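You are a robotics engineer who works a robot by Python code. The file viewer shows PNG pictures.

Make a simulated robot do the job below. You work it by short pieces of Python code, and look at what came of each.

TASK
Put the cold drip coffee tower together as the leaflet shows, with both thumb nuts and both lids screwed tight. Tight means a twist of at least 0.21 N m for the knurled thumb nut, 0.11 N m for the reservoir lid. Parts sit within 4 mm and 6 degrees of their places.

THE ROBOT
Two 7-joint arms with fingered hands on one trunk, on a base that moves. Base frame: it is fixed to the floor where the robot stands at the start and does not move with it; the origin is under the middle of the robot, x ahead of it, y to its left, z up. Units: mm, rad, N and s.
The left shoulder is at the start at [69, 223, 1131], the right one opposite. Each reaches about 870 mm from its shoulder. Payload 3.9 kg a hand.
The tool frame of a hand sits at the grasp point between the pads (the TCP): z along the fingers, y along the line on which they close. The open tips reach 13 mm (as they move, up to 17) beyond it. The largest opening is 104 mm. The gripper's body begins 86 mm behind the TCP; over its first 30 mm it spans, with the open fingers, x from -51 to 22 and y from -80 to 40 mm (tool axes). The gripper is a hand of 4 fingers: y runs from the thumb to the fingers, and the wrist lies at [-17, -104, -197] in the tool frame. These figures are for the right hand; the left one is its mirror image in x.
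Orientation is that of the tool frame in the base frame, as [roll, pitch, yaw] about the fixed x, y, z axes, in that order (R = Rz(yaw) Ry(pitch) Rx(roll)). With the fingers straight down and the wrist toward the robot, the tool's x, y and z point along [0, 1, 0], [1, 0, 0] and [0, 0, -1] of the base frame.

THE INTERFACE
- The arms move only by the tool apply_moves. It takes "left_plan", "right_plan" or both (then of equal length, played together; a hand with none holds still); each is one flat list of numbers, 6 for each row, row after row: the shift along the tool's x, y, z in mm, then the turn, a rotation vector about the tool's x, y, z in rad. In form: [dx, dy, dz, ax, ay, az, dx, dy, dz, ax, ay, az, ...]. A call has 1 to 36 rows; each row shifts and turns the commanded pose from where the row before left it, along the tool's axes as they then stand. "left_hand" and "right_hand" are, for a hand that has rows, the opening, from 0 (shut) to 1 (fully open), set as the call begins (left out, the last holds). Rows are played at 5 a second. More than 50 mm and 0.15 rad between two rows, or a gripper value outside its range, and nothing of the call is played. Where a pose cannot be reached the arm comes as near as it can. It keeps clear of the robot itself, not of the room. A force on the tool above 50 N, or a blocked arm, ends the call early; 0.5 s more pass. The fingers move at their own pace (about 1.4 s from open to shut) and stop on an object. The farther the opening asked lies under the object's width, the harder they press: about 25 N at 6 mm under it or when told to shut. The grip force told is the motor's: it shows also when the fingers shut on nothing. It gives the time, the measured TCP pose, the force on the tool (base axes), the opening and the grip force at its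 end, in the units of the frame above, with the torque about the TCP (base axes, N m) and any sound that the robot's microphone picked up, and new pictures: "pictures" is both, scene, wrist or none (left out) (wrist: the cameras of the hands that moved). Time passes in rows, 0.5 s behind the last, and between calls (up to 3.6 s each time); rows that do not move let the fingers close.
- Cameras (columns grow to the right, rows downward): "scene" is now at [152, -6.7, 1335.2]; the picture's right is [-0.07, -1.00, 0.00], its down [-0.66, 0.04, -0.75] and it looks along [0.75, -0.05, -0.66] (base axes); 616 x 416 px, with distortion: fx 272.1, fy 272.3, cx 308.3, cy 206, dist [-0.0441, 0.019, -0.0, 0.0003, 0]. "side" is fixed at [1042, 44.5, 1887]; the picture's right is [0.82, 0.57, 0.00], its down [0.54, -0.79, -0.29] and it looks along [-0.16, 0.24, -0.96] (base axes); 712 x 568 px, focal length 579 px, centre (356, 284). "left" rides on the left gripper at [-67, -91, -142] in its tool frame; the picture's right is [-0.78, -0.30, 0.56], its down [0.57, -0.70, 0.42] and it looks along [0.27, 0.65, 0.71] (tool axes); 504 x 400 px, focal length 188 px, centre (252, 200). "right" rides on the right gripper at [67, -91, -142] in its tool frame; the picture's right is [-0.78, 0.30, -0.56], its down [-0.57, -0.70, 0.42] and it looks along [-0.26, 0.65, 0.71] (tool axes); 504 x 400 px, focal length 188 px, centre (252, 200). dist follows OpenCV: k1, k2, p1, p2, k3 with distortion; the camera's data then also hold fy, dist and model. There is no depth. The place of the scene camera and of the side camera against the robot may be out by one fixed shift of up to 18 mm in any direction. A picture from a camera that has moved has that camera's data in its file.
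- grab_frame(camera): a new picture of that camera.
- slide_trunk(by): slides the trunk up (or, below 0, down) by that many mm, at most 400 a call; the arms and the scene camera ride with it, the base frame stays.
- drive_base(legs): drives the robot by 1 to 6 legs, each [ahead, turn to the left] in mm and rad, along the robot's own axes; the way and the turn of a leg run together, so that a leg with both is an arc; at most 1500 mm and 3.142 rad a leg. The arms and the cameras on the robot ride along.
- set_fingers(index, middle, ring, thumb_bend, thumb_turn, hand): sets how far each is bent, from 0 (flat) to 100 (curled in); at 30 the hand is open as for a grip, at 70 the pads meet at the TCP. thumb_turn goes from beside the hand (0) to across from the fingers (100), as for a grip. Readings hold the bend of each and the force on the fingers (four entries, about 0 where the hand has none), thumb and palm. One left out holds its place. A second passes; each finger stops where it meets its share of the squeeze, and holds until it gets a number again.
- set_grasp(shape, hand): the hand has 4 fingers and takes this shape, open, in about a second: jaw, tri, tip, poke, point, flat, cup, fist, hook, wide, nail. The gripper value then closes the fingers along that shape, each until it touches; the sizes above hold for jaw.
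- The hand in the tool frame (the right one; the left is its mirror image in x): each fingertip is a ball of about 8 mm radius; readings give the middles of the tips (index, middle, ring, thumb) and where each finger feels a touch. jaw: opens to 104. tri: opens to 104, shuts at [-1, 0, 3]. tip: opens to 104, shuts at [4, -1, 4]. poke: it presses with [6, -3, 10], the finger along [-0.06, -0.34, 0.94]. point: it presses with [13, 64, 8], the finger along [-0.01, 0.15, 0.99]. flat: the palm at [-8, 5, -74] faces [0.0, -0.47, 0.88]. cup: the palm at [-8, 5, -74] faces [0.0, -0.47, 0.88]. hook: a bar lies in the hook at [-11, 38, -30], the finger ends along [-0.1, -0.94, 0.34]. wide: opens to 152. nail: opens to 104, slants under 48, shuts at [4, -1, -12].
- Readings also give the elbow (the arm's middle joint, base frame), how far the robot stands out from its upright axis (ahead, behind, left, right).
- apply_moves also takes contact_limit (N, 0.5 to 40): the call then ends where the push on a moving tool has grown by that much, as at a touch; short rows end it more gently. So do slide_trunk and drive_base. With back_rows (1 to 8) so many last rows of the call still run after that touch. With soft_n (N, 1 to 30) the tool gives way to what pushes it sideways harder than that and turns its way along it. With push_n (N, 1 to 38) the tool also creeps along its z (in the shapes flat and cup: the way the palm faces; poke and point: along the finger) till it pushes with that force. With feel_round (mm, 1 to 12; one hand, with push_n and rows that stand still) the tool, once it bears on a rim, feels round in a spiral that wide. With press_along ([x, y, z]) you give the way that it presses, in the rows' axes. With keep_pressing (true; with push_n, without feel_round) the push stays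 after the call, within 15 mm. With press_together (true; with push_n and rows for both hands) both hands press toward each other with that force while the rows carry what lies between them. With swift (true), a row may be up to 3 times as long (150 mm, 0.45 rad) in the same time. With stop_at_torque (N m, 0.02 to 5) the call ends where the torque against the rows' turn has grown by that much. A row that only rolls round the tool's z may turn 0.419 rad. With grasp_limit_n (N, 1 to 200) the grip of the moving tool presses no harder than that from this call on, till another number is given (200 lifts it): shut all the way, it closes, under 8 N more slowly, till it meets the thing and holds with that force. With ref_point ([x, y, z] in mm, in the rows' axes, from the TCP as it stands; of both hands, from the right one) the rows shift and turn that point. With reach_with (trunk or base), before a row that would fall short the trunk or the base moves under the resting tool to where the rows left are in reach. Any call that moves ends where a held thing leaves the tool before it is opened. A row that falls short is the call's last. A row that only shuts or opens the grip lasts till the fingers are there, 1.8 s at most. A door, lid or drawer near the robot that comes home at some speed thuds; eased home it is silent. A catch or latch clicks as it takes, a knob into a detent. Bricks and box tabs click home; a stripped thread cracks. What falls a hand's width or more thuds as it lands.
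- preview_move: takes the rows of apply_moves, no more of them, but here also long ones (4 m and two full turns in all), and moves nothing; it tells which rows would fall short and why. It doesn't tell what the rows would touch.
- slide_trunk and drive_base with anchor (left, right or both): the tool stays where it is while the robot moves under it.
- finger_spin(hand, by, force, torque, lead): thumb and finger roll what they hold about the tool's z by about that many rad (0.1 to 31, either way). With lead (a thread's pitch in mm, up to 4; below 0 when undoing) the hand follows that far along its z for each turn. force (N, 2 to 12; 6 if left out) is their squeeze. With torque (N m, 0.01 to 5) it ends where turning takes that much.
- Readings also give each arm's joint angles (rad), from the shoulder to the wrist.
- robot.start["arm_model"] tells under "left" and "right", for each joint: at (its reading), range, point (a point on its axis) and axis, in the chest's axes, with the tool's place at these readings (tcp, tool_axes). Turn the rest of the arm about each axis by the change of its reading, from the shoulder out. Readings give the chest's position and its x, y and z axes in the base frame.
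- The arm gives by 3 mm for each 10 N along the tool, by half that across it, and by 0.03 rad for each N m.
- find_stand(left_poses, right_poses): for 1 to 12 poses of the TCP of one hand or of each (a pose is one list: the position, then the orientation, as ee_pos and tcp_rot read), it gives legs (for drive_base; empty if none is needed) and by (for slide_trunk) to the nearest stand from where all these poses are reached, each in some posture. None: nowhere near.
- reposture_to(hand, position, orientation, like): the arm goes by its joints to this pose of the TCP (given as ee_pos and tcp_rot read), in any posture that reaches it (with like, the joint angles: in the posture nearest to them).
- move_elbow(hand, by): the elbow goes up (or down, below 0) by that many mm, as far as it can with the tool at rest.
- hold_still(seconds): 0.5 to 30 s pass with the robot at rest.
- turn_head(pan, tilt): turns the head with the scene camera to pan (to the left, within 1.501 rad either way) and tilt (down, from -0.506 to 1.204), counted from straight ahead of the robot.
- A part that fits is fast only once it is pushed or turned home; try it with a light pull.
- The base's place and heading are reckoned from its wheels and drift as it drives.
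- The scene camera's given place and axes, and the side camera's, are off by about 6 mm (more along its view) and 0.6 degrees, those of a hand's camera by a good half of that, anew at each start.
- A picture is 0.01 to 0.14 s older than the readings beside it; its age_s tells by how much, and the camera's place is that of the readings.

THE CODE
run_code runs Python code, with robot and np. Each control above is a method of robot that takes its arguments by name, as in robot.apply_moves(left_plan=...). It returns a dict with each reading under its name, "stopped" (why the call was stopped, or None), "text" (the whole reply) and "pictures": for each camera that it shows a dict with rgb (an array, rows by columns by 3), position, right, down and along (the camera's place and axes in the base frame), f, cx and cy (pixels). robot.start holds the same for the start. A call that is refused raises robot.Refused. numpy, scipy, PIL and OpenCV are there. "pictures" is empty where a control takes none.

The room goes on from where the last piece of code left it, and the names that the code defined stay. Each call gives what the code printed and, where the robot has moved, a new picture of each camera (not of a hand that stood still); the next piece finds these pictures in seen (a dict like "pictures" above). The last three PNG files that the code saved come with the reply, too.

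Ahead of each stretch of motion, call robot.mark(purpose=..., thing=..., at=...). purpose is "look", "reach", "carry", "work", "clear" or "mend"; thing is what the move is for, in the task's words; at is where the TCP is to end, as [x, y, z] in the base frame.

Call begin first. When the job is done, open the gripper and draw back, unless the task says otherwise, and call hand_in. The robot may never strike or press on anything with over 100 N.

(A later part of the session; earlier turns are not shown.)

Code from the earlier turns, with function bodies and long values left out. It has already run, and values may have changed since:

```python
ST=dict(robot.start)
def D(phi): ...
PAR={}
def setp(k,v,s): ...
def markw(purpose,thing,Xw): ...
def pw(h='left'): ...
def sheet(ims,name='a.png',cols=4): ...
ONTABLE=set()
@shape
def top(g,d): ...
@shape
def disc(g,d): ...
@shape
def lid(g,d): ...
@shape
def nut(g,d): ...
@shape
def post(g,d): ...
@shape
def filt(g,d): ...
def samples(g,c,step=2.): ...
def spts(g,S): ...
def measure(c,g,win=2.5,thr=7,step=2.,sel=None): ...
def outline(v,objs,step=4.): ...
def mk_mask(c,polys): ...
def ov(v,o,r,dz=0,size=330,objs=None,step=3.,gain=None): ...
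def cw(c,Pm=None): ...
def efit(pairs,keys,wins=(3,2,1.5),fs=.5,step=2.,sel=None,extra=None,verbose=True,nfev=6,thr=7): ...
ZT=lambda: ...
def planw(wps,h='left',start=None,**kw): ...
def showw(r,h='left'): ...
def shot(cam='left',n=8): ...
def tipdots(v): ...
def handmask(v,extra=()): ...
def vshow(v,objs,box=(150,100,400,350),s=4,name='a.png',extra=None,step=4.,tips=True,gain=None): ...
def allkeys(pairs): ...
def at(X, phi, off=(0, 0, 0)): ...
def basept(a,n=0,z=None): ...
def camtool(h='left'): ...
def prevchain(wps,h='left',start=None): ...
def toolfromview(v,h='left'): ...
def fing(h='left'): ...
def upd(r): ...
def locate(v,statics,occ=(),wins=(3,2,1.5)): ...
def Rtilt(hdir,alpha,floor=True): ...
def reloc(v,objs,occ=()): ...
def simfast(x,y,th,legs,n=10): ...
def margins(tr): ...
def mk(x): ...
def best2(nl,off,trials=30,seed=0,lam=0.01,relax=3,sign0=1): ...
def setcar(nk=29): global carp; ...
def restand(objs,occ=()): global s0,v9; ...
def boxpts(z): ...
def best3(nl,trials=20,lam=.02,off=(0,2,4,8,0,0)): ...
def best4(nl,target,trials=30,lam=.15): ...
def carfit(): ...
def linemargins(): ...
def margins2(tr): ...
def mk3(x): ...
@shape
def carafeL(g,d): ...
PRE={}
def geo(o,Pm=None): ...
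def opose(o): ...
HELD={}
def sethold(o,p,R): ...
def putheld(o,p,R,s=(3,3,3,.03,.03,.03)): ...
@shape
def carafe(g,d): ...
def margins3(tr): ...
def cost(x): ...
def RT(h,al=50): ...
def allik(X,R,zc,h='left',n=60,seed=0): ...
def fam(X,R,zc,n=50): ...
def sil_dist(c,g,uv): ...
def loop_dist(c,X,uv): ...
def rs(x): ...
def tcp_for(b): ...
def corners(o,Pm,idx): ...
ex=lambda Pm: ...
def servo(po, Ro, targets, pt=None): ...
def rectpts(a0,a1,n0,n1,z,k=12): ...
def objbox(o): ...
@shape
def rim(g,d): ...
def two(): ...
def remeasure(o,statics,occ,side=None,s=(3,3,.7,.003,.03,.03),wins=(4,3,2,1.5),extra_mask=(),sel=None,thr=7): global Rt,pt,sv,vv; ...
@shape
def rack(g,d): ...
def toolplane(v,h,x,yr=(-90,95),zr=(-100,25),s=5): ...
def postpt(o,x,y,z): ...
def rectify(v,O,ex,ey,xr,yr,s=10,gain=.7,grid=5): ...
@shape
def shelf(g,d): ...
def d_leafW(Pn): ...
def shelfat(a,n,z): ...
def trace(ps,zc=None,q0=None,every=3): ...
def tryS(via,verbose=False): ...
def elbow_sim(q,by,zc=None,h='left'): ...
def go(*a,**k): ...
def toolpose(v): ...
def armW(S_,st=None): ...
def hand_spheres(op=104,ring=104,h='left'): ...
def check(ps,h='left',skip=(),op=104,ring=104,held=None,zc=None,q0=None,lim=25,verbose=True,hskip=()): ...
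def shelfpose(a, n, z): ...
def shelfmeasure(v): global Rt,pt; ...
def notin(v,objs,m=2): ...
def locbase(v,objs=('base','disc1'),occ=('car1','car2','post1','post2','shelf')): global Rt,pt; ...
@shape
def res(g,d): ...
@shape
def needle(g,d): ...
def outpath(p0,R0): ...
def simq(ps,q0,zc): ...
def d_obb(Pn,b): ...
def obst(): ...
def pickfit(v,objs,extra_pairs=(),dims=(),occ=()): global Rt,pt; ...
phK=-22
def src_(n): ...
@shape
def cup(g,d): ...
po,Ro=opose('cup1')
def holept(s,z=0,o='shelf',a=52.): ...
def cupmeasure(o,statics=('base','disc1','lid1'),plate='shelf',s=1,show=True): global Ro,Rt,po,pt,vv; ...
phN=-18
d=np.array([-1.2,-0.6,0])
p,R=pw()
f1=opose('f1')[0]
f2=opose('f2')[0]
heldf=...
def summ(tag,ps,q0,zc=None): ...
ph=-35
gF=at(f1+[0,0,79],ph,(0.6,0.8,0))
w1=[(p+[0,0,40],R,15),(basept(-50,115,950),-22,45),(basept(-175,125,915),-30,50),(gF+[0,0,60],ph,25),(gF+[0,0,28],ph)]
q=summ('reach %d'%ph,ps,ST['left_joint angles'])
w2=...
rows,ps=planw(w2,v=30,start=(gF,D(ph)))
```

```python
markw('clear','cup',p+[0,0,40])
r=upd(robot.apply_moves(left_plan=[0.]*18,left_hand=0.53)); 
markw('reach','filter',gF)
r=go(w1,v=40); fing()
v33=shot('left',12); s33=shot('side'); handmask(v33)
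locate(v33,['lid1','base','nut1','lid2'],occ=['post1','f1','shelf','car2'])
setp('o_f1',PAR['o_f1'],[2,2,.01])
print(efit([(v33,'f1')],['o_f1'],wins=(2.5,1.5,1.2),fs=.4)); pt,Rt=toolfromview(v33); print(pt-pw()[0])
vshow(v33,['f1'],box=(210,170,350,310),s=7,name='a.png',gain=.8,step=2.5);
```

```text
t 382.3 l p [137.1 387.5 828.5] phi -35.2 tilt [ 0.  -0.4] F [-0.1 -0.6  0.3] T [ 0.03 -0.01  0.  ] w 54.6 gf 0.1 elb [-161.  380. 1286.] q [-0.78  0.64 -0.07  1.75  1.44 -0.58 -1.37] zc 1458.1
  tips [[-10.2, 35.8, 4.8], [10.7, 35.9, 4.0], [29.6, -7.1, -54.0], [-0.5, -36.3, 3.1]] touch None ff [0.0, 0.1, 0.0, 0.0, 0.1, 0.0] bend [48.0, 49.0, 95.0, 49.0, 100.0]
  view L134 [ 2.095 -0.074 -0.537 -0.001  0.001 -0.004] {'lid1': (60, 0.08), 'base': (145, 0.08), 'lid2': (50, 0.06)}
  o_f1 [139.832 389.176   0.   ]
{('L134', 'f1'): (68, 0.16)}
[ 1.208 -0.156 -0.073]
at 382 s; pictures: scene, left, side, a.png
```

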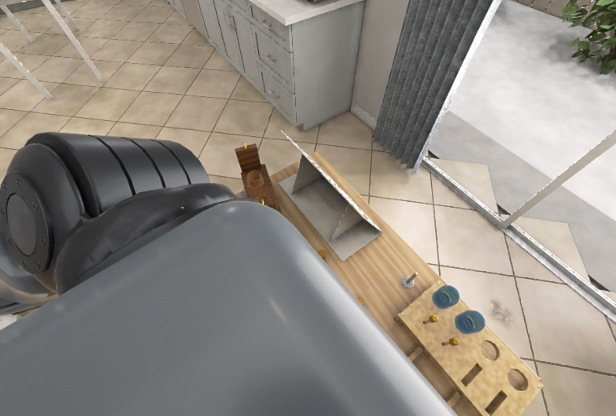

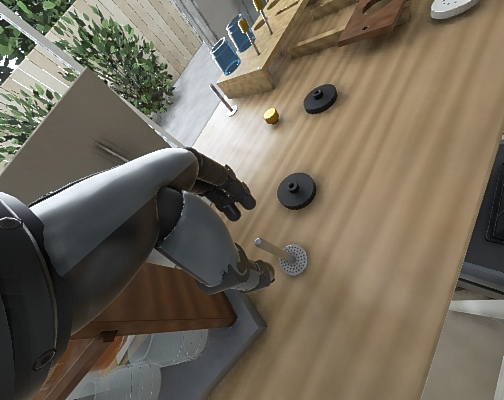

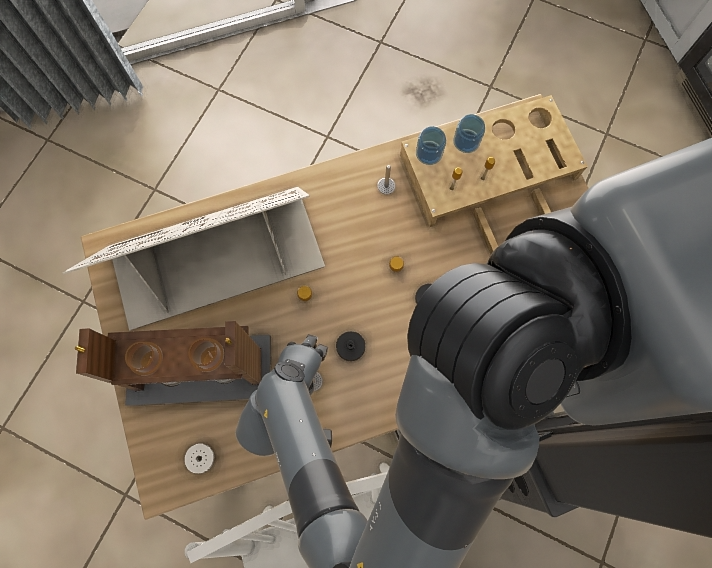

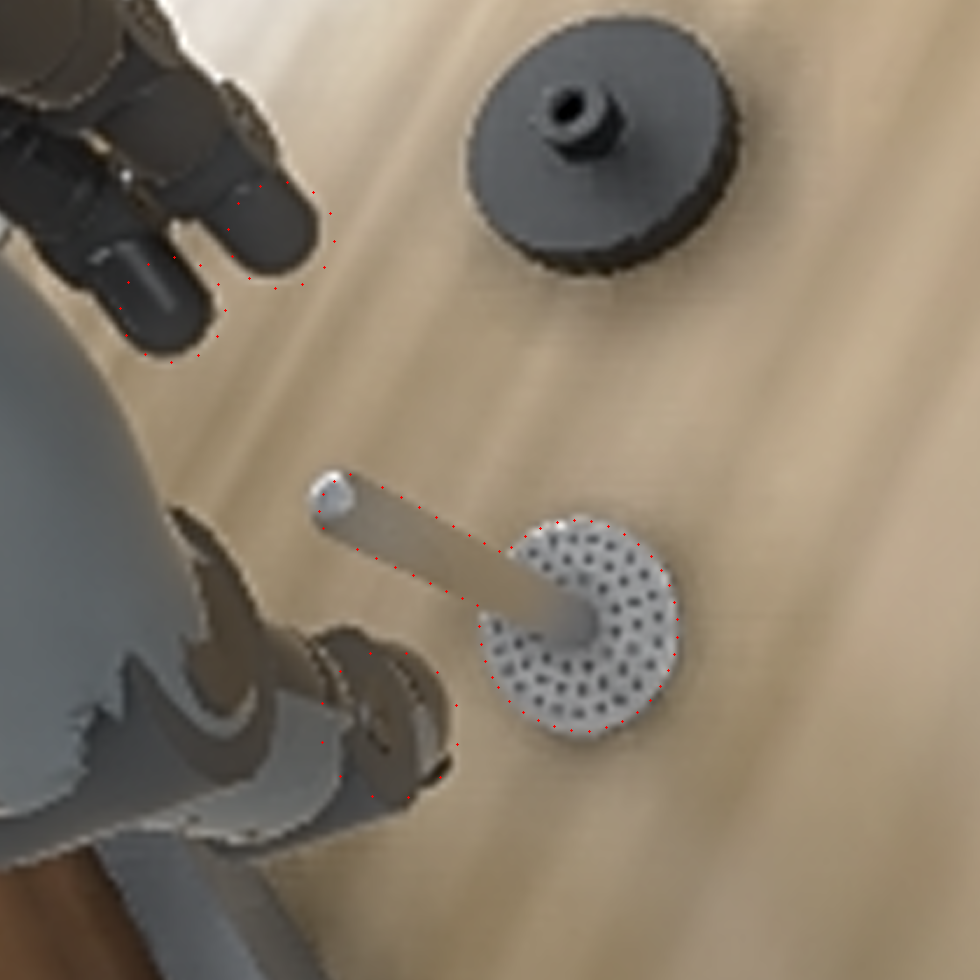

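```python
setp('d_filt',[19.1,3.8,4.85,88.],[.4,.5,.3,4])
old=[(v,'f1') for v in ('L133',)]
print(efit([(v33,'f1')]+old,['o_f1','d_filt'],wins=(2.5,1.5,1.2),fs=.4))
a=vshow(v33,['f1'],box=(240,225,320,285),s=9,name=None,gain=.8,step=2,tips=False); b=vshow('L133',['f1'],box=(395,200,475,260),s=9,name=None,gain=.8,step=2,tips=False); sheet([a,b])
```

```text
o_f1 [139.364 389.103   0.001]
  d_filt [19.1   4.3   4.89 85.82]
{('L134', 'f1'): (71, 0.21), ('L133', 'f1'): (60, 0.26)}
at 382 s; pictures: a.png
```

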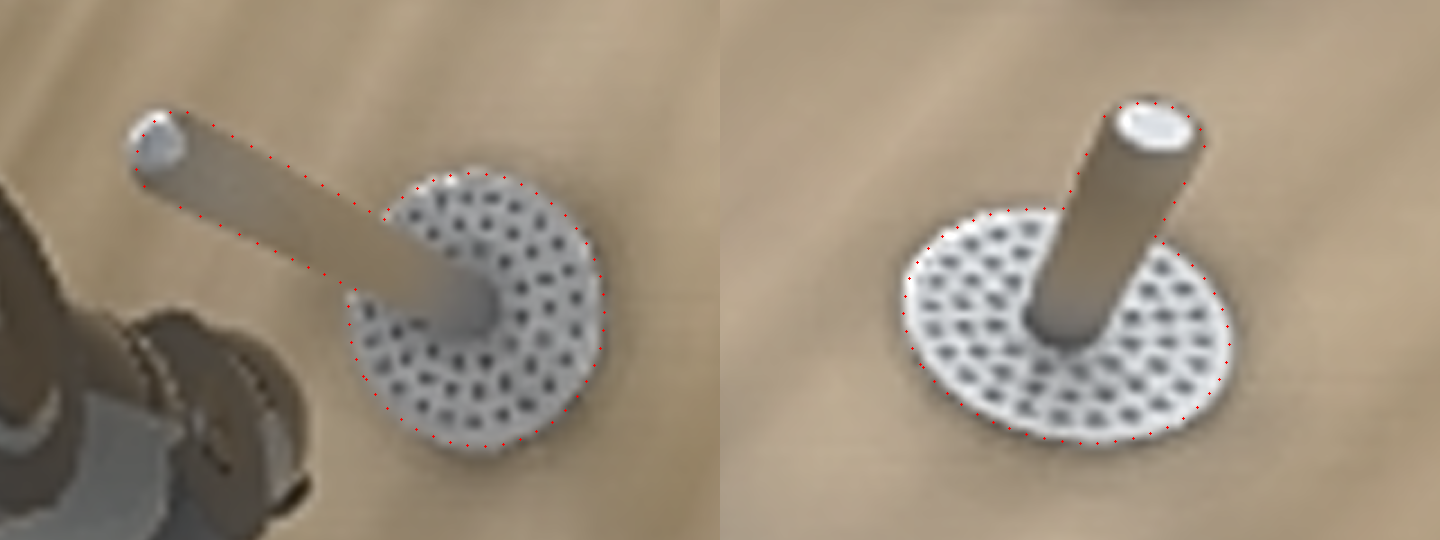

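```python
setp('d_filt',[19.3,4.,4.89,87.],[.4,.5,.3,1])
f1=opose('f1')[0]; off=pt-pw()[0]
gF=at(f1+[0,0,82],ph,(0.6,0.8,0))-off
r=go([(gF+[0,0,14],ph,5),(gF,ph)],v=8,hand=0.22); fing()
r=upd(robot.apply_moves(left_plan=[0.]*18,left_hand=0.0,grasp_limit_n=6)); showw(r); fing()
v34=shot('left',12); handmask(v34)
locate(v34,['lid1','base','lid2'],occ=['post1','f1','shelf','car2']); pt,Rt=toolfromview(v34); print(pt-pw()[0])
vshow(v34,['f1'],box=(210,180,340,300),s=8,name='a.png',gain=.8,step=2.5);
```

```text
t 383.6 l p [137.  389.4 805. ] phi -35.1 tilt [0.1 0.4] F [ 0.4 -0.8  0.3] T [0.01 0.02 0.02] w 24.4 gf 0.1 elb [-151.  374. 1273.] q [-0.73  0.61 -0.1   1.66  1.46 -0.56 -1.43] zc 1458.0
  tips [[-8.3, 17.7, 2.7], [10.8, 18.1, 2.9], [29.6, -7.1, -54.0], [0.5, -19.6, 2.0]] touch None ff [0.1, 0.1, 0.0, 0.0, 0.1, 0.0] bend [63.0, 63.0, 95.0, 60.0, 100.0]
t 385.6 l p [136.9 389.6 804.7] phi -35.1 tilt [0.1 0.4] F [ 0.1 -0.   0.6] T [-0.   -0.04  0.01] w 0.2 gf 5.7 elb [-149.  376. 1270.] q [-0.73  0.61 -0.1   1.65  1.46 -0.56 -1.43] zc 1458.0
  tips [[-7.0, 10.2, 4.2], [10.8, 7.6, 4.4], [29.7, -7.3, -61.1], [-0.5, -7.9, 2.8]] touch [[-3.5, 6.9, 4.4], [5.4, 6.1, 4.0], None, [1.0, -1.1, 3.1]] ff [3.6, 3.7, 0.1, 0.0, 5.3, 0.1] bend [68.0, 70.0, 100.0, 70.0, 100.0]
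  view L136 [ 0.284 -0.85  -0.249 -0.001  0.001 -0.003] {'lid1': (63, 0.08), 'base': (131, 0.07), 'lid2': (53, 0.07)}
[ 0.864 -0.644 -0.209]
at 386 s; pictures: scene, left, side, a.png
```

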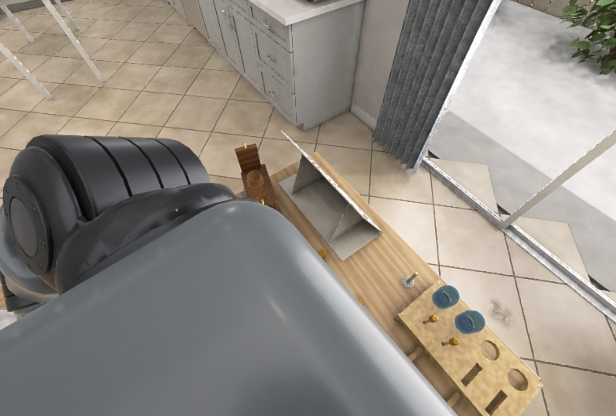

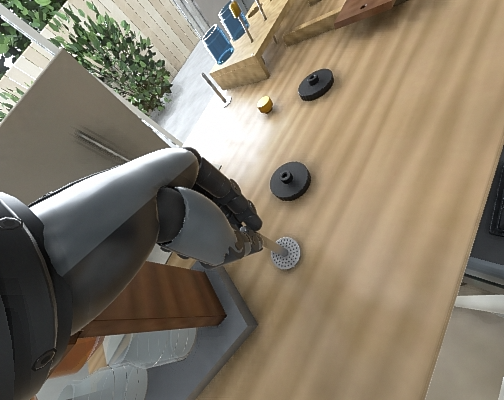

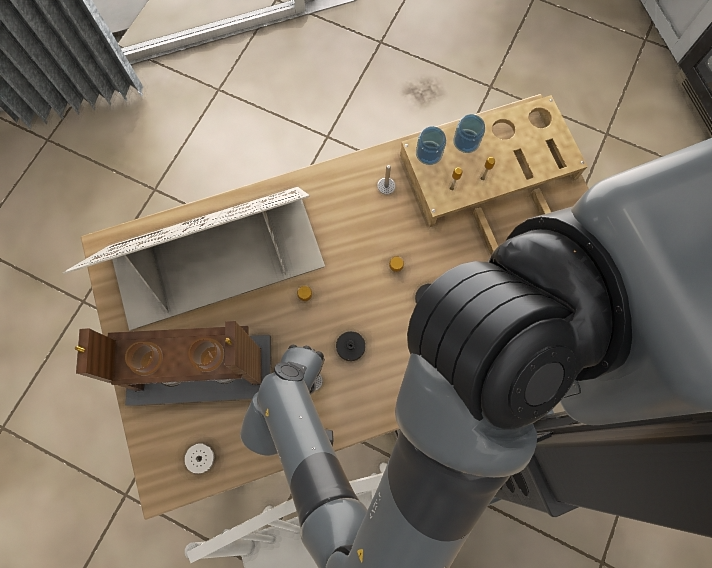

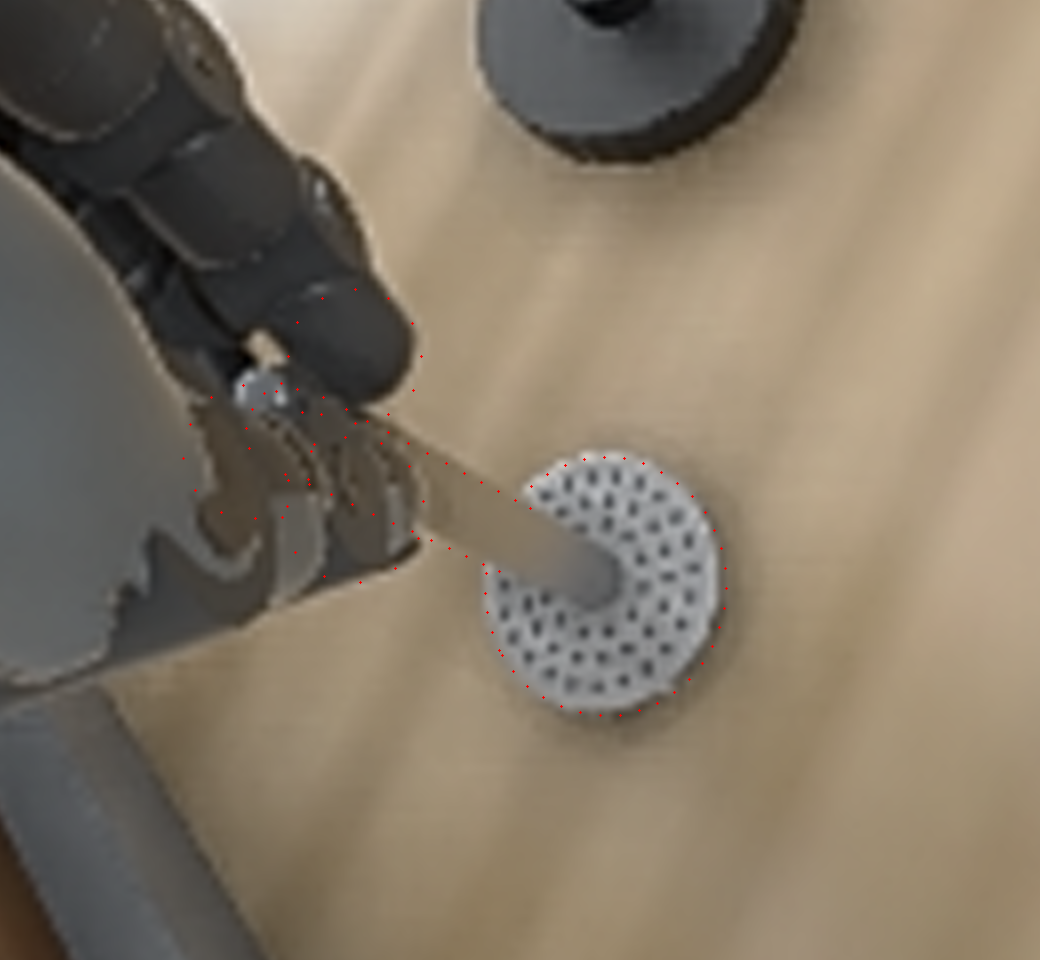

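```python
p,R=pw()
HELD['f1']=(np.array([0.8,2.8,82.6]),R.T@np.eye(3))
hF=holept(1); tF=at([hF[0],hF[1],0],phK,(0.8,2.8,0))[:2]
markw('carry','filter',np.r_[tF,938])
heldf=(np.array([[0,0,20],[0,0,40],[0,0,58],[0,0,70.],[12,0,76],[-12,0,76],[0,12,76],[0,-12,76]]),np.array([5,5,5,8,8,8,8,8.]))
w2=[(p+[0,0,45],R,20),(basept(-165,118,905),-32,50),(basept(-50,128,995),-26,50),(basept(35,60,1030),phK,30),(np.r_[tF,1026],phK,10),(np.r_[tF,1010],phK)]
r=go(w2,v=30,chk=dict(op=10,ring=-30,held=heldf,skip=('f1',),lim=30)); fing()
v35=shot('left',12); s35=shot('side'); handmask(v35); putheld('f1',*pw())
vshow(v35,['f1','cup1'],box=(210,180,350,310),s=8,name='a.png',gain=.8,step=3);
```

```text
rows 18 ikfail [] q [-0.63  1.09  0.33  1.48  1.87 -0.9  -1.18] min|q6| 0.56 elbow [ -85.  486. 1357.] near {('held', 'table'): (14, 0), ('hand', 'post1'): (26, 4), ('held', 'cup1'): (7, 17), ('hand', 'post2_stud'): (26, 17)}
t 389.7 l p [ 243.5  646.1 1010.3] phi -21.8 tilt [-0.1 -0.1] F [ 0.3  0.5 -0.6] T [ 0.    0.   -0.05] w 1.7 gf 5.8 elb [ -86.  477. 1340.] q [-0.6   1.03  0.37  1.48  1.78 -0.96 -1.16] zc 1458.4
  tips [[-8.4, 10.0, 3.0], [10.8, 7.6, 4.4], [30.4, -4.9, -65.5], [-0.5, -7.9, 2.8]] touch [[-2.2, 6.3, 2.3], [6.9, 6.4, 3.1], None, [1.6, -1.3, 2.5]] ff [3.6, 4.1, 0.0, 0.1, 4.8, 0.0] bend [70.0, 70.0, 100.0, 70.0, 100.0]
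at 390 s; pictures: scene, left, side, a.png
```

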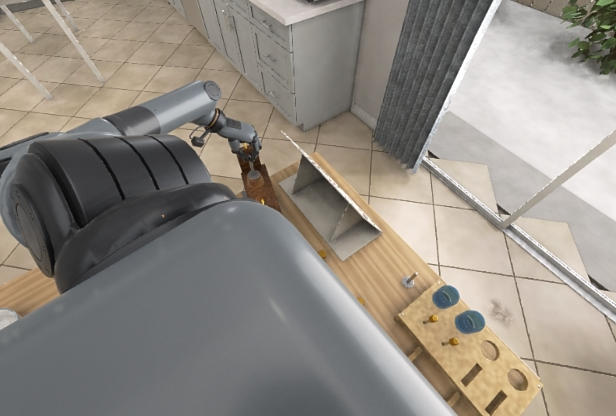

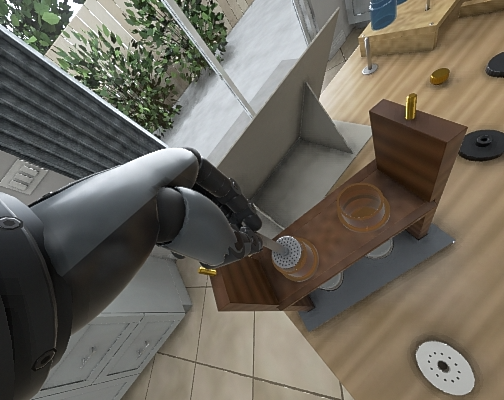

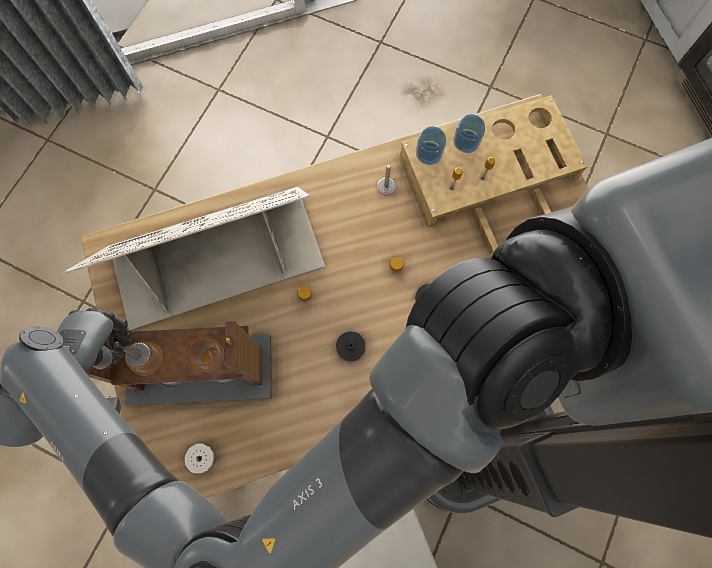

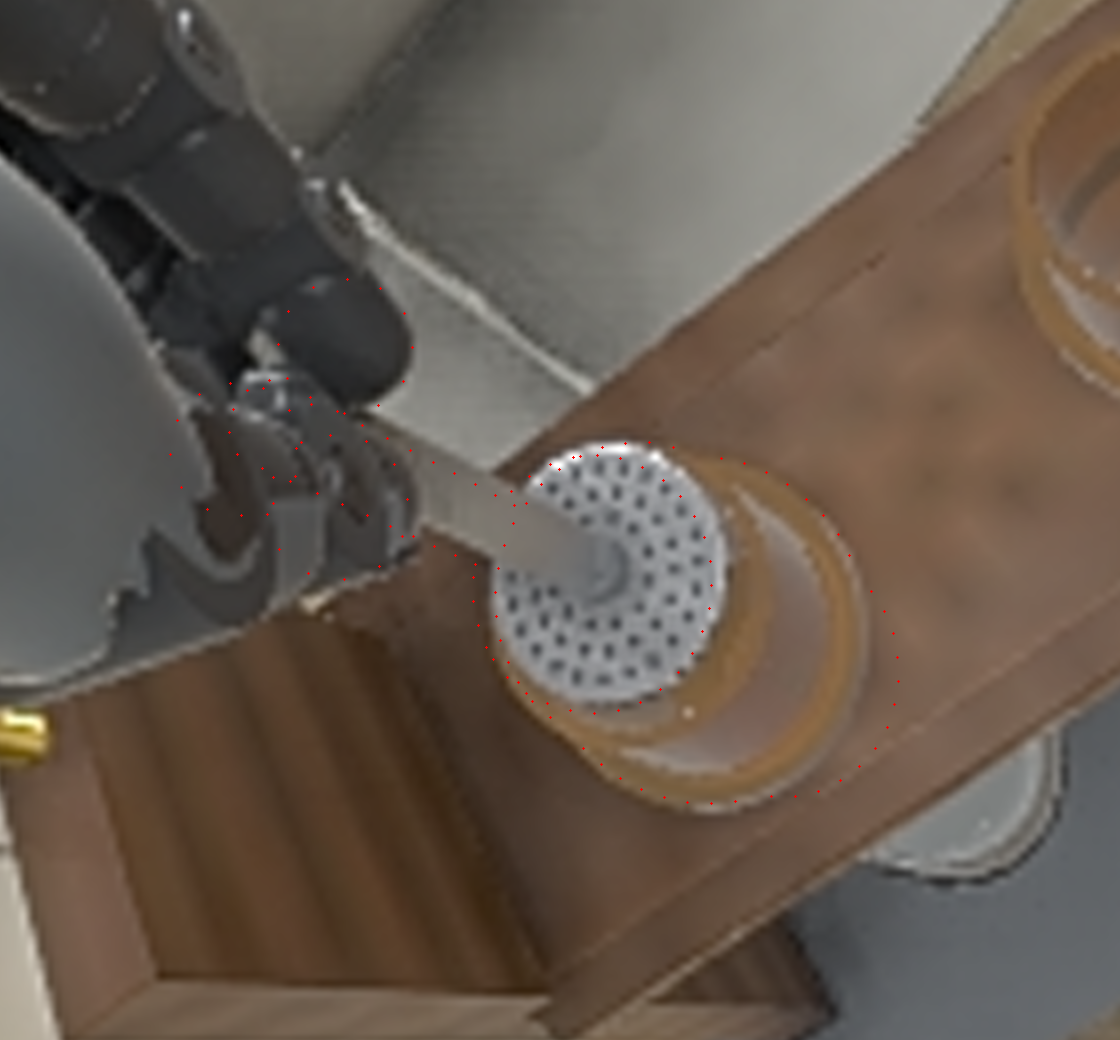

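```python
def above(z): return lambda X,p:X[:,2]>z
def andsel(*fs): return lambda X,p:np.all([f(X,p) for f in fs],axis=0)
def filtmeasure(o,cupn,v,sv,statics=('base','disc1','lid1'),side=True):
    global po,Ro,pt,Rt
    putheld(o,*pw()); locbase(v,objs=statics,occ=('car1','car2','post1','post2','shelf',o))
    setp('o_'+cupn,PAR['o_'+cupn],[1,1,.3])
    print(efit([(v,cupn)],['o_'+cupn],wins=(2,1.5,1.2),fs=.4,sel={cupn:andsel(above(888),notin(v,[o,'post1'],m=2))},thr=4))
    putheld(o,pt,Rt,s=(2,2,.4,.003,.02,.02))
    print(efit([(v,o)],['o_'+o],wins=(2,1.5,1.2),fs=.4))
    po,Ro=opose(o); print('filter',po.round(1),Ro[:,2].round(3),'- cup top',(po-opose(cupn)[0]-[0,0,30.1]).round(2))
filtmeasure('f1','cup1',v35,s35)
a=vshow(v35,['f1','cup1'],box=(260,225,330,290),s=10,name=None,gain=.8,step=3,tips=False); b=vshow(s35,['f1','cup1'],box=(110,325,180,390),s=10,name=None,gain=.8,step=3,tips=False); sheet([a,b])
```

```text
view L137 [ 1.785 -0.394 -0.026  0.     0.003 -0.002] {'base': (188, 0.32), 'disc1': (105, 0.13), 'lid1': (29, 0.16)}
  tool [  52.715    0.393 1009.078] [ 1.1 -1.8 -1.2]
  o_cup1 [245.49  643.584 889.085]
{('L137', 'cup1'): (29, 0.18)}
  o_f1 [247.142 642.403 926.565   0.     -0.012   0.01 ]
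{('L137', 'f1'): (56, 0.16)}
filter [247.1 642.4 926.6] [0.016 0.021 1.   ] - cup top [ 1.65 -1.18  7.38]
at 390 s; pictures: a.png
```

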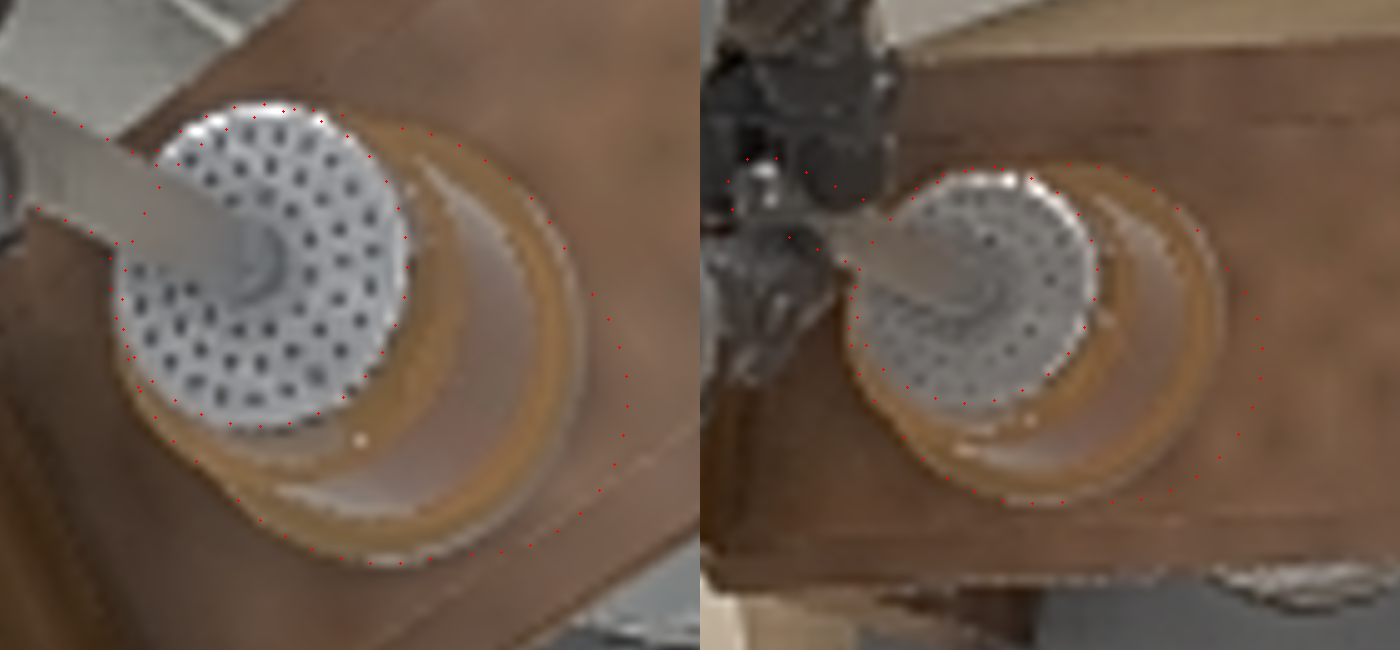

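```python
p,R=pw(); d=np.array([-1.5,1.2,0])
r=go([(p+d+[0,0,-3],R,1),(p+d+[0,0,-77],R)],v=5,contact_limit=2.5,chk=dict(op=10,ring=-30,skip=('f1',),lim=20)); fing()
```

```text
rows 18 ikfail [] q [-0.4   0.94  0.23  1.23  1.76 -0.94 -1.33] min|q6| 0.94 elbow [ -50.  468. 1300.] near {('hand', 'post2_stud'): (13, 4), ('hand', 'post2'): (9, 10), ('hand', 'cup1'): (3, 17)}
t 394.0 l p [241.9 645.9 934.9] phi -21.9 tilt [-0.1  0. ] F [-0.  -0.4  1.4] T [ 0.01 -0.01 -0.02] w 1.6 gf 5.5 elb [ -50.  466. 1302.] q [-0.4   0.94  0.23  1.23  1.76 -0.94 -1.33] zc 1459.4
   > stopped in row 18 (left hand): the force on the tool changed by as much as was asked; the commanded pose now lies on the row's line, as far along as the tool got
  tips [[-6.9, 8.9, 3.0], [10.8, 7.6, 4.4], [30.4, -4.9, -65.5], [-0.5, -7.9, 2.8]] touch [[-2.7, 5.8, 3.2], [5.5, 6.0, 2.5], None, [0.9, -0.4, 2.9]] ff [3.7, 4.3, 0.0, 0.0, 5.0, 0.1] bend [70.0, 70.0, 100.0, 70.0, 100.0]
at 394 s; pictures: scene, left, side
```

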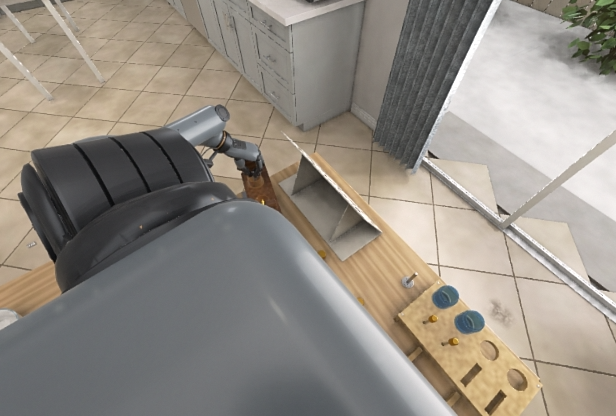

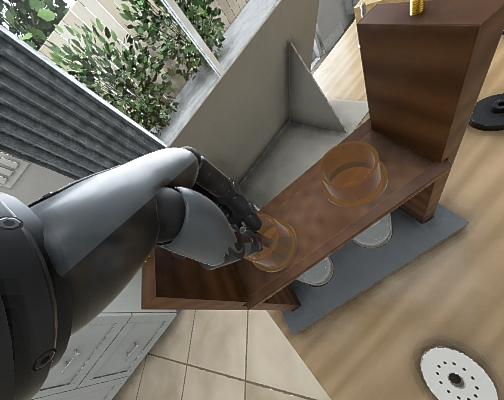

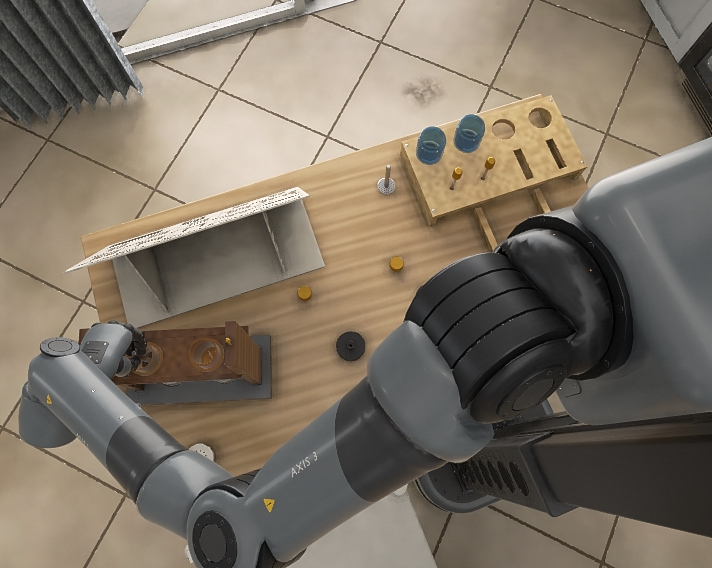

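```python
p,R=pw(); PRE.pop('f1',None); ONTABLE.discard('f1'); setp('o_f1',np.r_[opose('cup1')[0][:2],851.3],[1,1,.5])
hN=holept(-1)
for ph in(-40,-25,-10):
    gF=at(f2+[0,0,82],ph,(0.8,2.3,0))
    w1=[(p+[0,0,45],R,15),(basept(25,-25,1000),phK,30),(basept(-110,-90,1015),-18,50),([325,320,1030],-16,80),([440,160,950],ph,60),(gF+[0,0,70],ph,25),(gF+[0,0,28],ph)]
    rows,ps=planw(w1,v=44); q=summ('reach %d'%ph,ps,ST['left_joint angles']); check(ps,op=26,ring=-30,skip=('f1',),lim=30)
    tN=at([hN[0],hN[1],0],phN,(0.8,2.8,0))[:2]
    w2=[(gF+[0,0,60],ph,25),([400,190,960],-18,60),([310,330,1020],-15,70),(basept(-115,-88,1028),-16,40),(basept(-45,-55,1028),phN,30),(np.r_[tN,1026],phN,10),(np.r_[tN,1010],phN)]
    rows,ps=planw(w2,v=30,start=(gF,D(ph))); summ('   carry',ps,q); check(ps,op=10,ring=-30,q0=q,held=heldf,skip=('f2',),lim=30);
```

```text
reach -40 19 bad 0 maxstep 0.23 q [ 0.27  0.28 -0.78  1.16  0.53 -0.53 -0.18] minq6 0.53 maxq4 2.27
rows 19 ikfail [] q [ 0.27  0.28 -0.78  1.16  0.53 -0.53 -0.18] min|q6| 0.53 elbow [ 131.  298. 1192.] near {('hand', 'post2'): (11, 0), ('hand', 'post2_stud'): (15, 0), ('hand', 'cup1'): (28, 0), ('hand', 'leaflet'): (20, 10), ('hand', 'f2'): (12, 18)}
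   carry 24 bad 0 maxstep 0.24 q [-1.    1.14  0.31  1.94  1.75 -0.52 -0.87] minq6 0.43 maxq4 2.28
rows 24 ikfail [] q [-1.    1.14  0.31  1.94  1.75 -0.52 -0.87] min|q6| 0.43 elbow [-138.  475. 1416.] near {('held', 'table'): (14, 0), ('hand', 'leaflet'): (25, 10), ('held', 'post1'): (26, 18), ('held', 'cup2'): (7, 23)}
reach -25 19 bad 0 maxstep 0.23 q [ 0.17  0.16 -0.66  1.14  0.12 -0.54  0.2 ] minq6 0.54 maxq4 2.27
rows 19 ikfail [] q [ 0.17  0.16 -0.66  1.14  0.12 -0.54  0.2 ] min|q6| 0.54 elbow [ 105.  268. 1179.] near {('hand', 'post2'): (11, 0), ('hand', 'post2_stud'): (15, 0), ('hand', 'cup1'): (28, 0), ('hand', 'leaflet'): (19, 10), ('hand', 'f2'): (12, 18)}
   carry 24 bad 0 maxstep 0.27 q [-1.01  1.18  0.31  1.94  1.78 -0.49 -0.88] minq6 0.38 maxq4 2.28
rows 24 ikfail [] q [-1.01  1.18  0.31  1.94  1.78 -0.49 -0.88] min|q6| 0.38 elbow [-134.  479. 1423.] near {('held', 'table'): (14, 0), ('hand', 'leaflet'): (25, 10), ('held', 'post1'): (26, 18), ('held', 'cup2'): (7, 23)}
reach -10 19 bad 0 maxstep 0.23 q [ 0.11  0.04 -0.56  1.08 -0.26 -0.56  0.57] minq6 0.56 maxq4 2.27
rows 19 ikfail [] q [ 0.11  0.04 -0.56  1.08 -0.26 -0.56  0.57] min|q6| 0.56 elbow [  90.  235. 1174.] near {('hand', 'post2'): (11, 0), ('hand', 'post2_stud'): (15, 0), ('hand', 'cup1'): (28, 0), ('hand', 'leaflet'): (18, 10), ('hand', 'f2'): (12, 18)}
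   carry 24 bad 0 maxstep 0.32 q [-1.03  1.21  0.3   1.93  1.83 -0.46 -0.9 ] minq6 0.32 maxq4 2.27
rows 24 ikfail [] q [-1.03  1.21  0.3   1.93  1.83 -0.46 -0.9 ] min|q6| 0.32 elbow [-129.  484. 1431.] near {('held', 'table'): (14, 0), ('hand', 'leaflet'): (25, 10), ('held', 'post1'): (26, 18), ('held', 'cup2'): (7, 23)}
at 394 s; pictures: none, as the robot has not moved
```

```python
ph=-38
gF=at(f2+[0,0,82],ph,(0.8,2.3,0))
w1=[(p+[0,0,45],R,15),(basept(25,-25,1000),phK,30),(basept(-110,-90,1015),-18,50),([318,315,1035],-16,80),([440,150,950],ph,60),(gF+[0,0,70],ph,25),(gF+[0,0,30],ph)]
q=go(w1,v=44,chk=dict(op=26,ring=-30,skip=('f1',),lim=30),dry=True)
markw('clear','filter',p+[0,0,45])
r=upd(robot.apply_moves(left_plan=[0.]*12,left_hand=0.24)); showw(r)
markw('reach','filter',gF)
r=go(w1,v=44); fing()
v36=shot('left',12); s36=shot('side'); handmask(v36)
locate(v36,['rack','lid2','nut2'],occ=['res1','res2','nd1','nd2','f2'])
setp('o_f2',PAR['o_f2'],[2,2,.01])
print(efit([(v36,'f2')],['o_f2'],wins=(2.5,1.5,1.2),fs=.4)); pt,Rt=toolfromview(v36); print(pt-pw()[0])
vshow(v36,['f2'],box=(210,170,350,310),s=7,name='a.png',gain=.8,step=2.5);
```

```text
rows 19 ikfail [] q [ 0.25  0.27 -0.76  1.17  0.47 -0.54 -0.12] min|q6| 0.54 elbow [ 127.  296. 1190.] near {('hand', 'post2'): (11, 0), ('hand', 'post2_stud'): (15, 0), ('hand', 'cup1'): (28, 0), ('hand', 'leaflet'): (28, 10), ('hand', 'f2'): (14, 18)}
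t 395.5 l p [241.6 647.  933.6] phi -21.8 tilt [-0.1  0. ] F [-0.1 -0.8  0.8] T [ 0.01 -0.02 -0.02] w 24.9 gf 0.1 elb [ -50.  466. 1302.] q [-0.4   0.94  0.23  1.23  1.76 -0.94 -1.33] zc 1459.4
t 399.7 l p [490.6 107.1 836. ] phi -38.1 tilt [0.1 0. ] F [-0.2  0.5  0.3] T [-0.04 -0.    0.02] w 24.9 gf 0.0 elb [ 123.  291. 1186.] q [ 0.23  0.26 -0.73  1.18  0.47 -0.56 -0.16] zc 1459.4
  tips [[-8.8, 21.5, 3.8], [10.9, 19.5, 4.5], [30.4, -6.5, -54.1], [0.5, -21.0, 3.6]] touch None ff [0.0, 0.0, 0.1, 0.0, 0.0, 0.0] bend [60.0, 61.0, 95.0, 60.0, 100.0]
  view L139 [ 0.936 -0.567  0.048  0.     0.002 -0.003] {'rack': (352, 0.12)}
  o_f2 [493.218 106.967   0.001]
{('L139', 'f2'): (61, 0.07)}
[-0.11  -0.382  1.573]
at 400 s; pictures: scene, left, side, a.png
```

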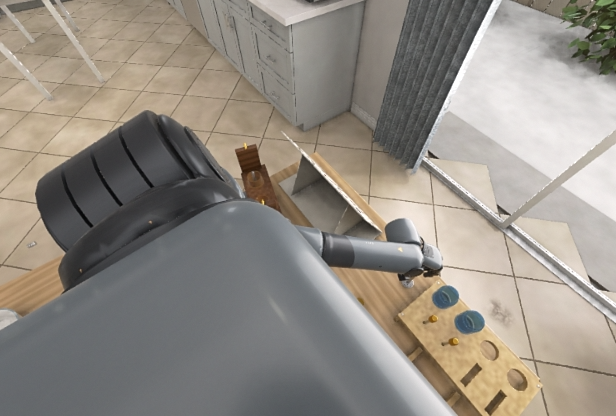

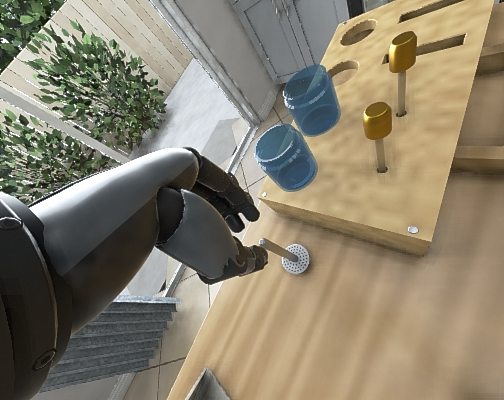

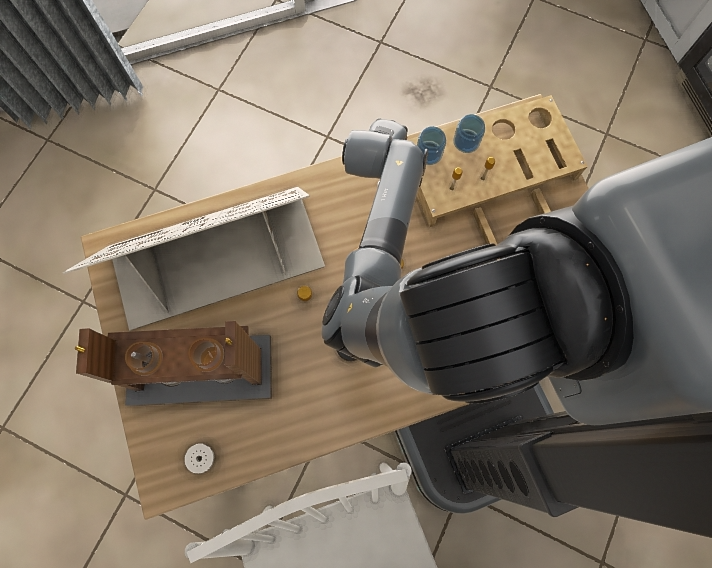

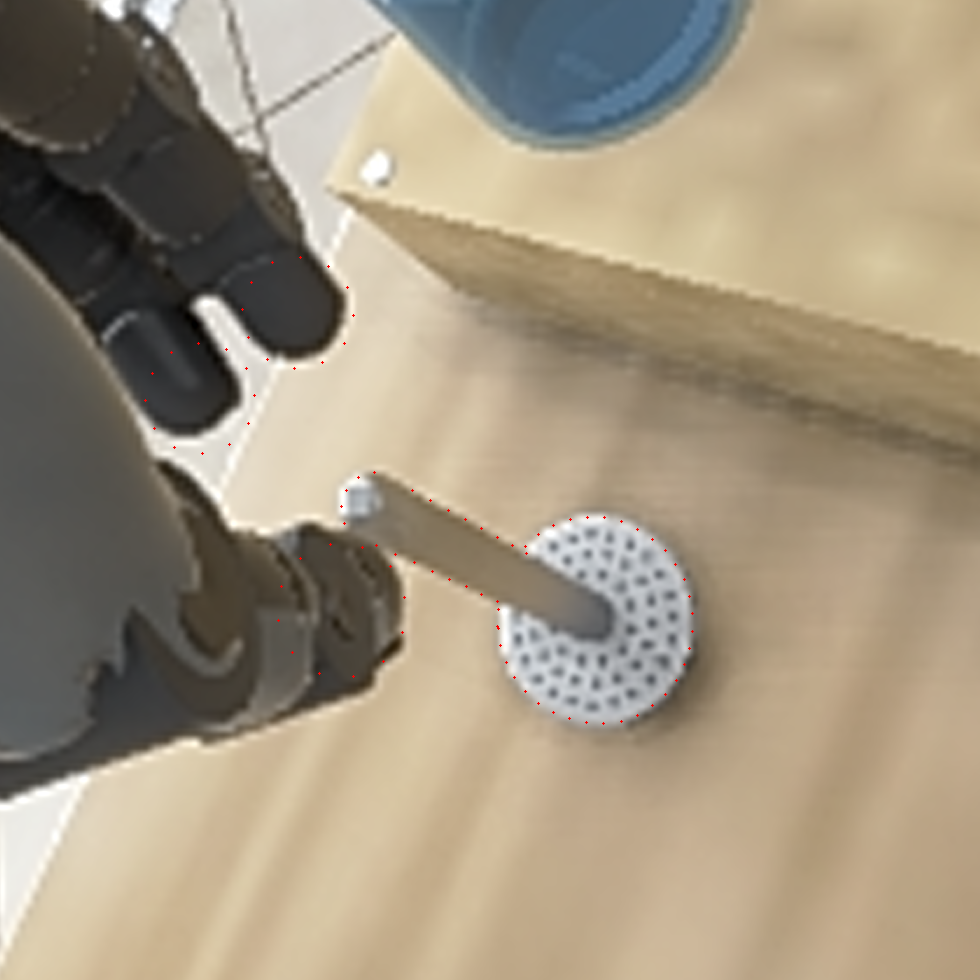

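```python
f2=opose('f2')[0]; off=pt-pw()[0]; off[2]=0.5
gF=at(f2+[0,0,82],ph,(0.8,3.0,0))-off
r=go([(gF+[0,0,14],ph,5),(gF,ph)],v=10); 
r=upd(robot.apply_moves(left_plan=[0.]*12,left_hand=0.0,grasp_limit_n=6)); showw(r); fing()
p,R=pw(); HELD['f2']=(np.array([0.3,3.0,p[2]-722]),R.T@np.eye(3))
hN=opose('cup2')[0]; tN=at([hN[0],hN[1],0],phN,(0.3,3.0,0))[:2]
w2=[(p+[0,0,60],R,25),([400,185,955],-20,60),([305,325,1020],-15,70),(basept(-115,-88,1026),-16,40),(basept(-45,-55,1026),phN,30),(np.r_[tN,1024],phN,10),(np.r_[tN,1010],phN)]
q=go(w2,v=30,chk=dict(op=10,ring=-30,held=heldf,skip=('f2',),lim=30),dry=True)
rows,ps=planw(w2,v=30); trace(ps,every=2);
```

```text
t 401.0 l p [490.8 108.  803.9] phi -38.1 tilt [-0.  -0.1] F [-0.8  0.5 -0.5] T [0.05 0.02 0.  ] w 24.9 gf 0.1 elb [ 138.  279. 1190.] q [ 0.28  0.21 -0.75  1.    0.54 -0.45 -0.21] zc 1459.4
t 402.7 l p [490.  108.3 803. ] phi -38.0 tilt [0.1 0. ] F [-0.2  0.6  0.5] T [-0.02  0.01  0.01] w 2.3 gf 5.5 elb [ 138.  279. 1190.] q [ 0.28  0.21 -0.75  1.    0.54 -0.45 -0.21] zc 1459.4
  tips [[-7.2, 5.7, 4.8], [11.0, 9.3, 4.5], [30.5, -7.4, -57.2], [-0.2, -9.3, 1.8]] touch [[-2.3, 3.5, 4.3], [6.9, 6.7, 3.6], None, [1.2, -3.0, 3.8]] ff [2.6, 3.5, 0.0, 0.0, 4.4, 0.0] bend [70.0, 69.0, 97.0, 68.0, 100.0]
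rows 24 ikfail [] q [-0.98  1.09  0.33  1.94  1.69 -0.57 -0.86] min|q6| 0.50 elbow [-145.  468. 1403.] near {('held', 'table'): (13, 0), ('hand', 'leaflet'): (29, 9), ('held', 'post1'): (26, 18), ('held', 'cup2'): (7, 23)}
0 [490. 108. 819.] -38 [ 0.26  0.23 -0.74  1.09  0.49 -0.5  -0.18] [ 130.  284. 1188.] 
2 [479. 118. 874.] -36 [ 0.14  0.31 -0.68  1.4   0.38 -0.68 -0.07] [  95.  309. 1184.] 
4 [444. 147. 910.] -29 [-0.04  0.36 -0.61  1.66  0.24 -0.78  0.06] [  39.  325. 1182.] 
6 [409. 180. 944.] -23 [-0.2   0.41 -0.54  1.88  0.16 -0.86  0.14] [ -10.  336. 1189.] 
8 [377. 220. 971.] -19 [-0.34  0.49 -0.46  2.06  0.18 -0.88  0.16] [ -52.  355. 1207.] 
10 [346. 265. 992.] -17 [-0.48  0.6  -0.36  2.19  0.27 -0.86  0.14] [ -88.  379. 1234.] 
12 [ 318.  313. 1010.] -16 [-0.61  0.71 -0.22  2.27  0.41 -0.81  0.1 ] [-119.  403. 1270.] 
14 [ 300.  367. 1021.] -15 [-0.72  0.83 -0.06  2.28  0.62 -0.72  0.03] [-135.  428. 1310.] 
16 [ 289.  424. 1024.] -16 [-0.8   0.98  0.07  2.21  0.88 -0.61 -0.1 ] [-134.  455. 1349.] 
18 [ 280.  482. 1026.] -17 [-0.86  1.13  0.17  2.1   1.23 -0.52 -0.32] [-122.  478. 1389.] 
20 [ 259.  534. 1026.] -18 [-0.9   1.18  0.28  1.97  1.6  -0.54 -0.67] [-120.  484. 1407.] 
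22 [ 215.  544. 1019.] -18 [-1.    1.09  0.36  1.96  1.7  -0.58 -0.85] [-147.  467. 1408.] 
23 [ 214.  544. 1010.] -18 [-0.98  1.09  0.33  1.94  1.69 -0.57 -0.86] [-145.  468. 1403.]
at 403 s; pictures: scene, left, side
```

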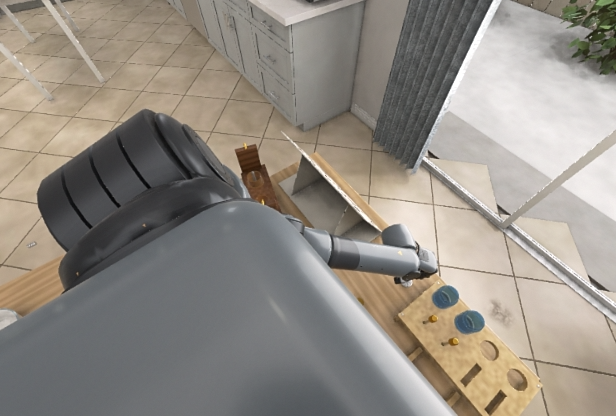

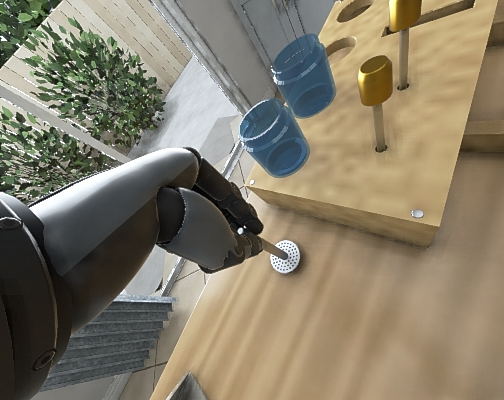

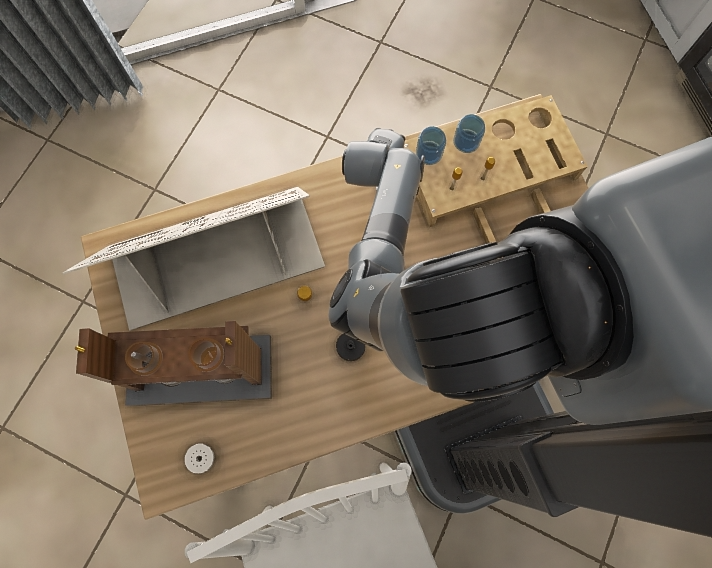

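```python
v37=shot('left',12); handmask(v37)
markw('carry','filter',np.r_[tN,934])
r=go(w2,v=30); fing()
v38=shot('left',12); s38=shot('side'); handmask(v38)
filtmeasure('f2','cup2',v38,s38)
a=vshow(v38,['f2','cup2'],box=(260,225,330,290),s=10,name=None,gain=.8,step=3,tips=False); b=vshow(s38,['f2','cup2'],box=(170,320,240,385),s=10,name=None,gain=.8,step=3,tips=False); sheet([a,b])
```

```text
t 408.1 l p [ 214.3  543.9 1009.6] phi -17.7 tilt [-0.  0.] F [-1.   0.4  0.6] T [ 0.    0.01 -0.02] w 1.1 gf 4.7 elb [-151.  453. 1384.] q [-0.95  1.    0.36  1.94  1.63 -0.65 -0.85] zc 1457.1
  tips [[-6.7, 5.5, 2.9], [11.0, 9.3, 4.5], [29.6, -4.9, -61.6], [0.0, -10.1, 3.1]] touch [[-0.8, 3.2, 3.9], [7.3, 4.9, 3.7], None, [2.8, -2.6, 3.1]] ff [2.5, 3.6, 0.1, 0.1, 3.0, 0.0] bend [71.0, 69.0, 100.0, 69.0, 100.0]
  view L142 [ 1.65   0.03  -0.651 -0.002  0.002 -0.003] {'base': (191, 0.25), 'disc1': (33, 0.15), 'lid1': (63, 0.09)}
  tool [ -51.83     1.805 1009.673] [0.5 0.2 0.1]
  o_cup2 [217.498 542.001 888.961]
{('L142', 'cup2'): (29, 0.15)}
  o_f2 [216.46  544.58  928.608   0.     -0.027   0.014]
{('L142', 'f2'): (54, 0.25)}
filter [216.5 544.6 928.6] [0.017 0.031 0.999] - cup top [-1.04  2.58  9.55]
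at 408 s; pictures: scene, left, side, a.png
```

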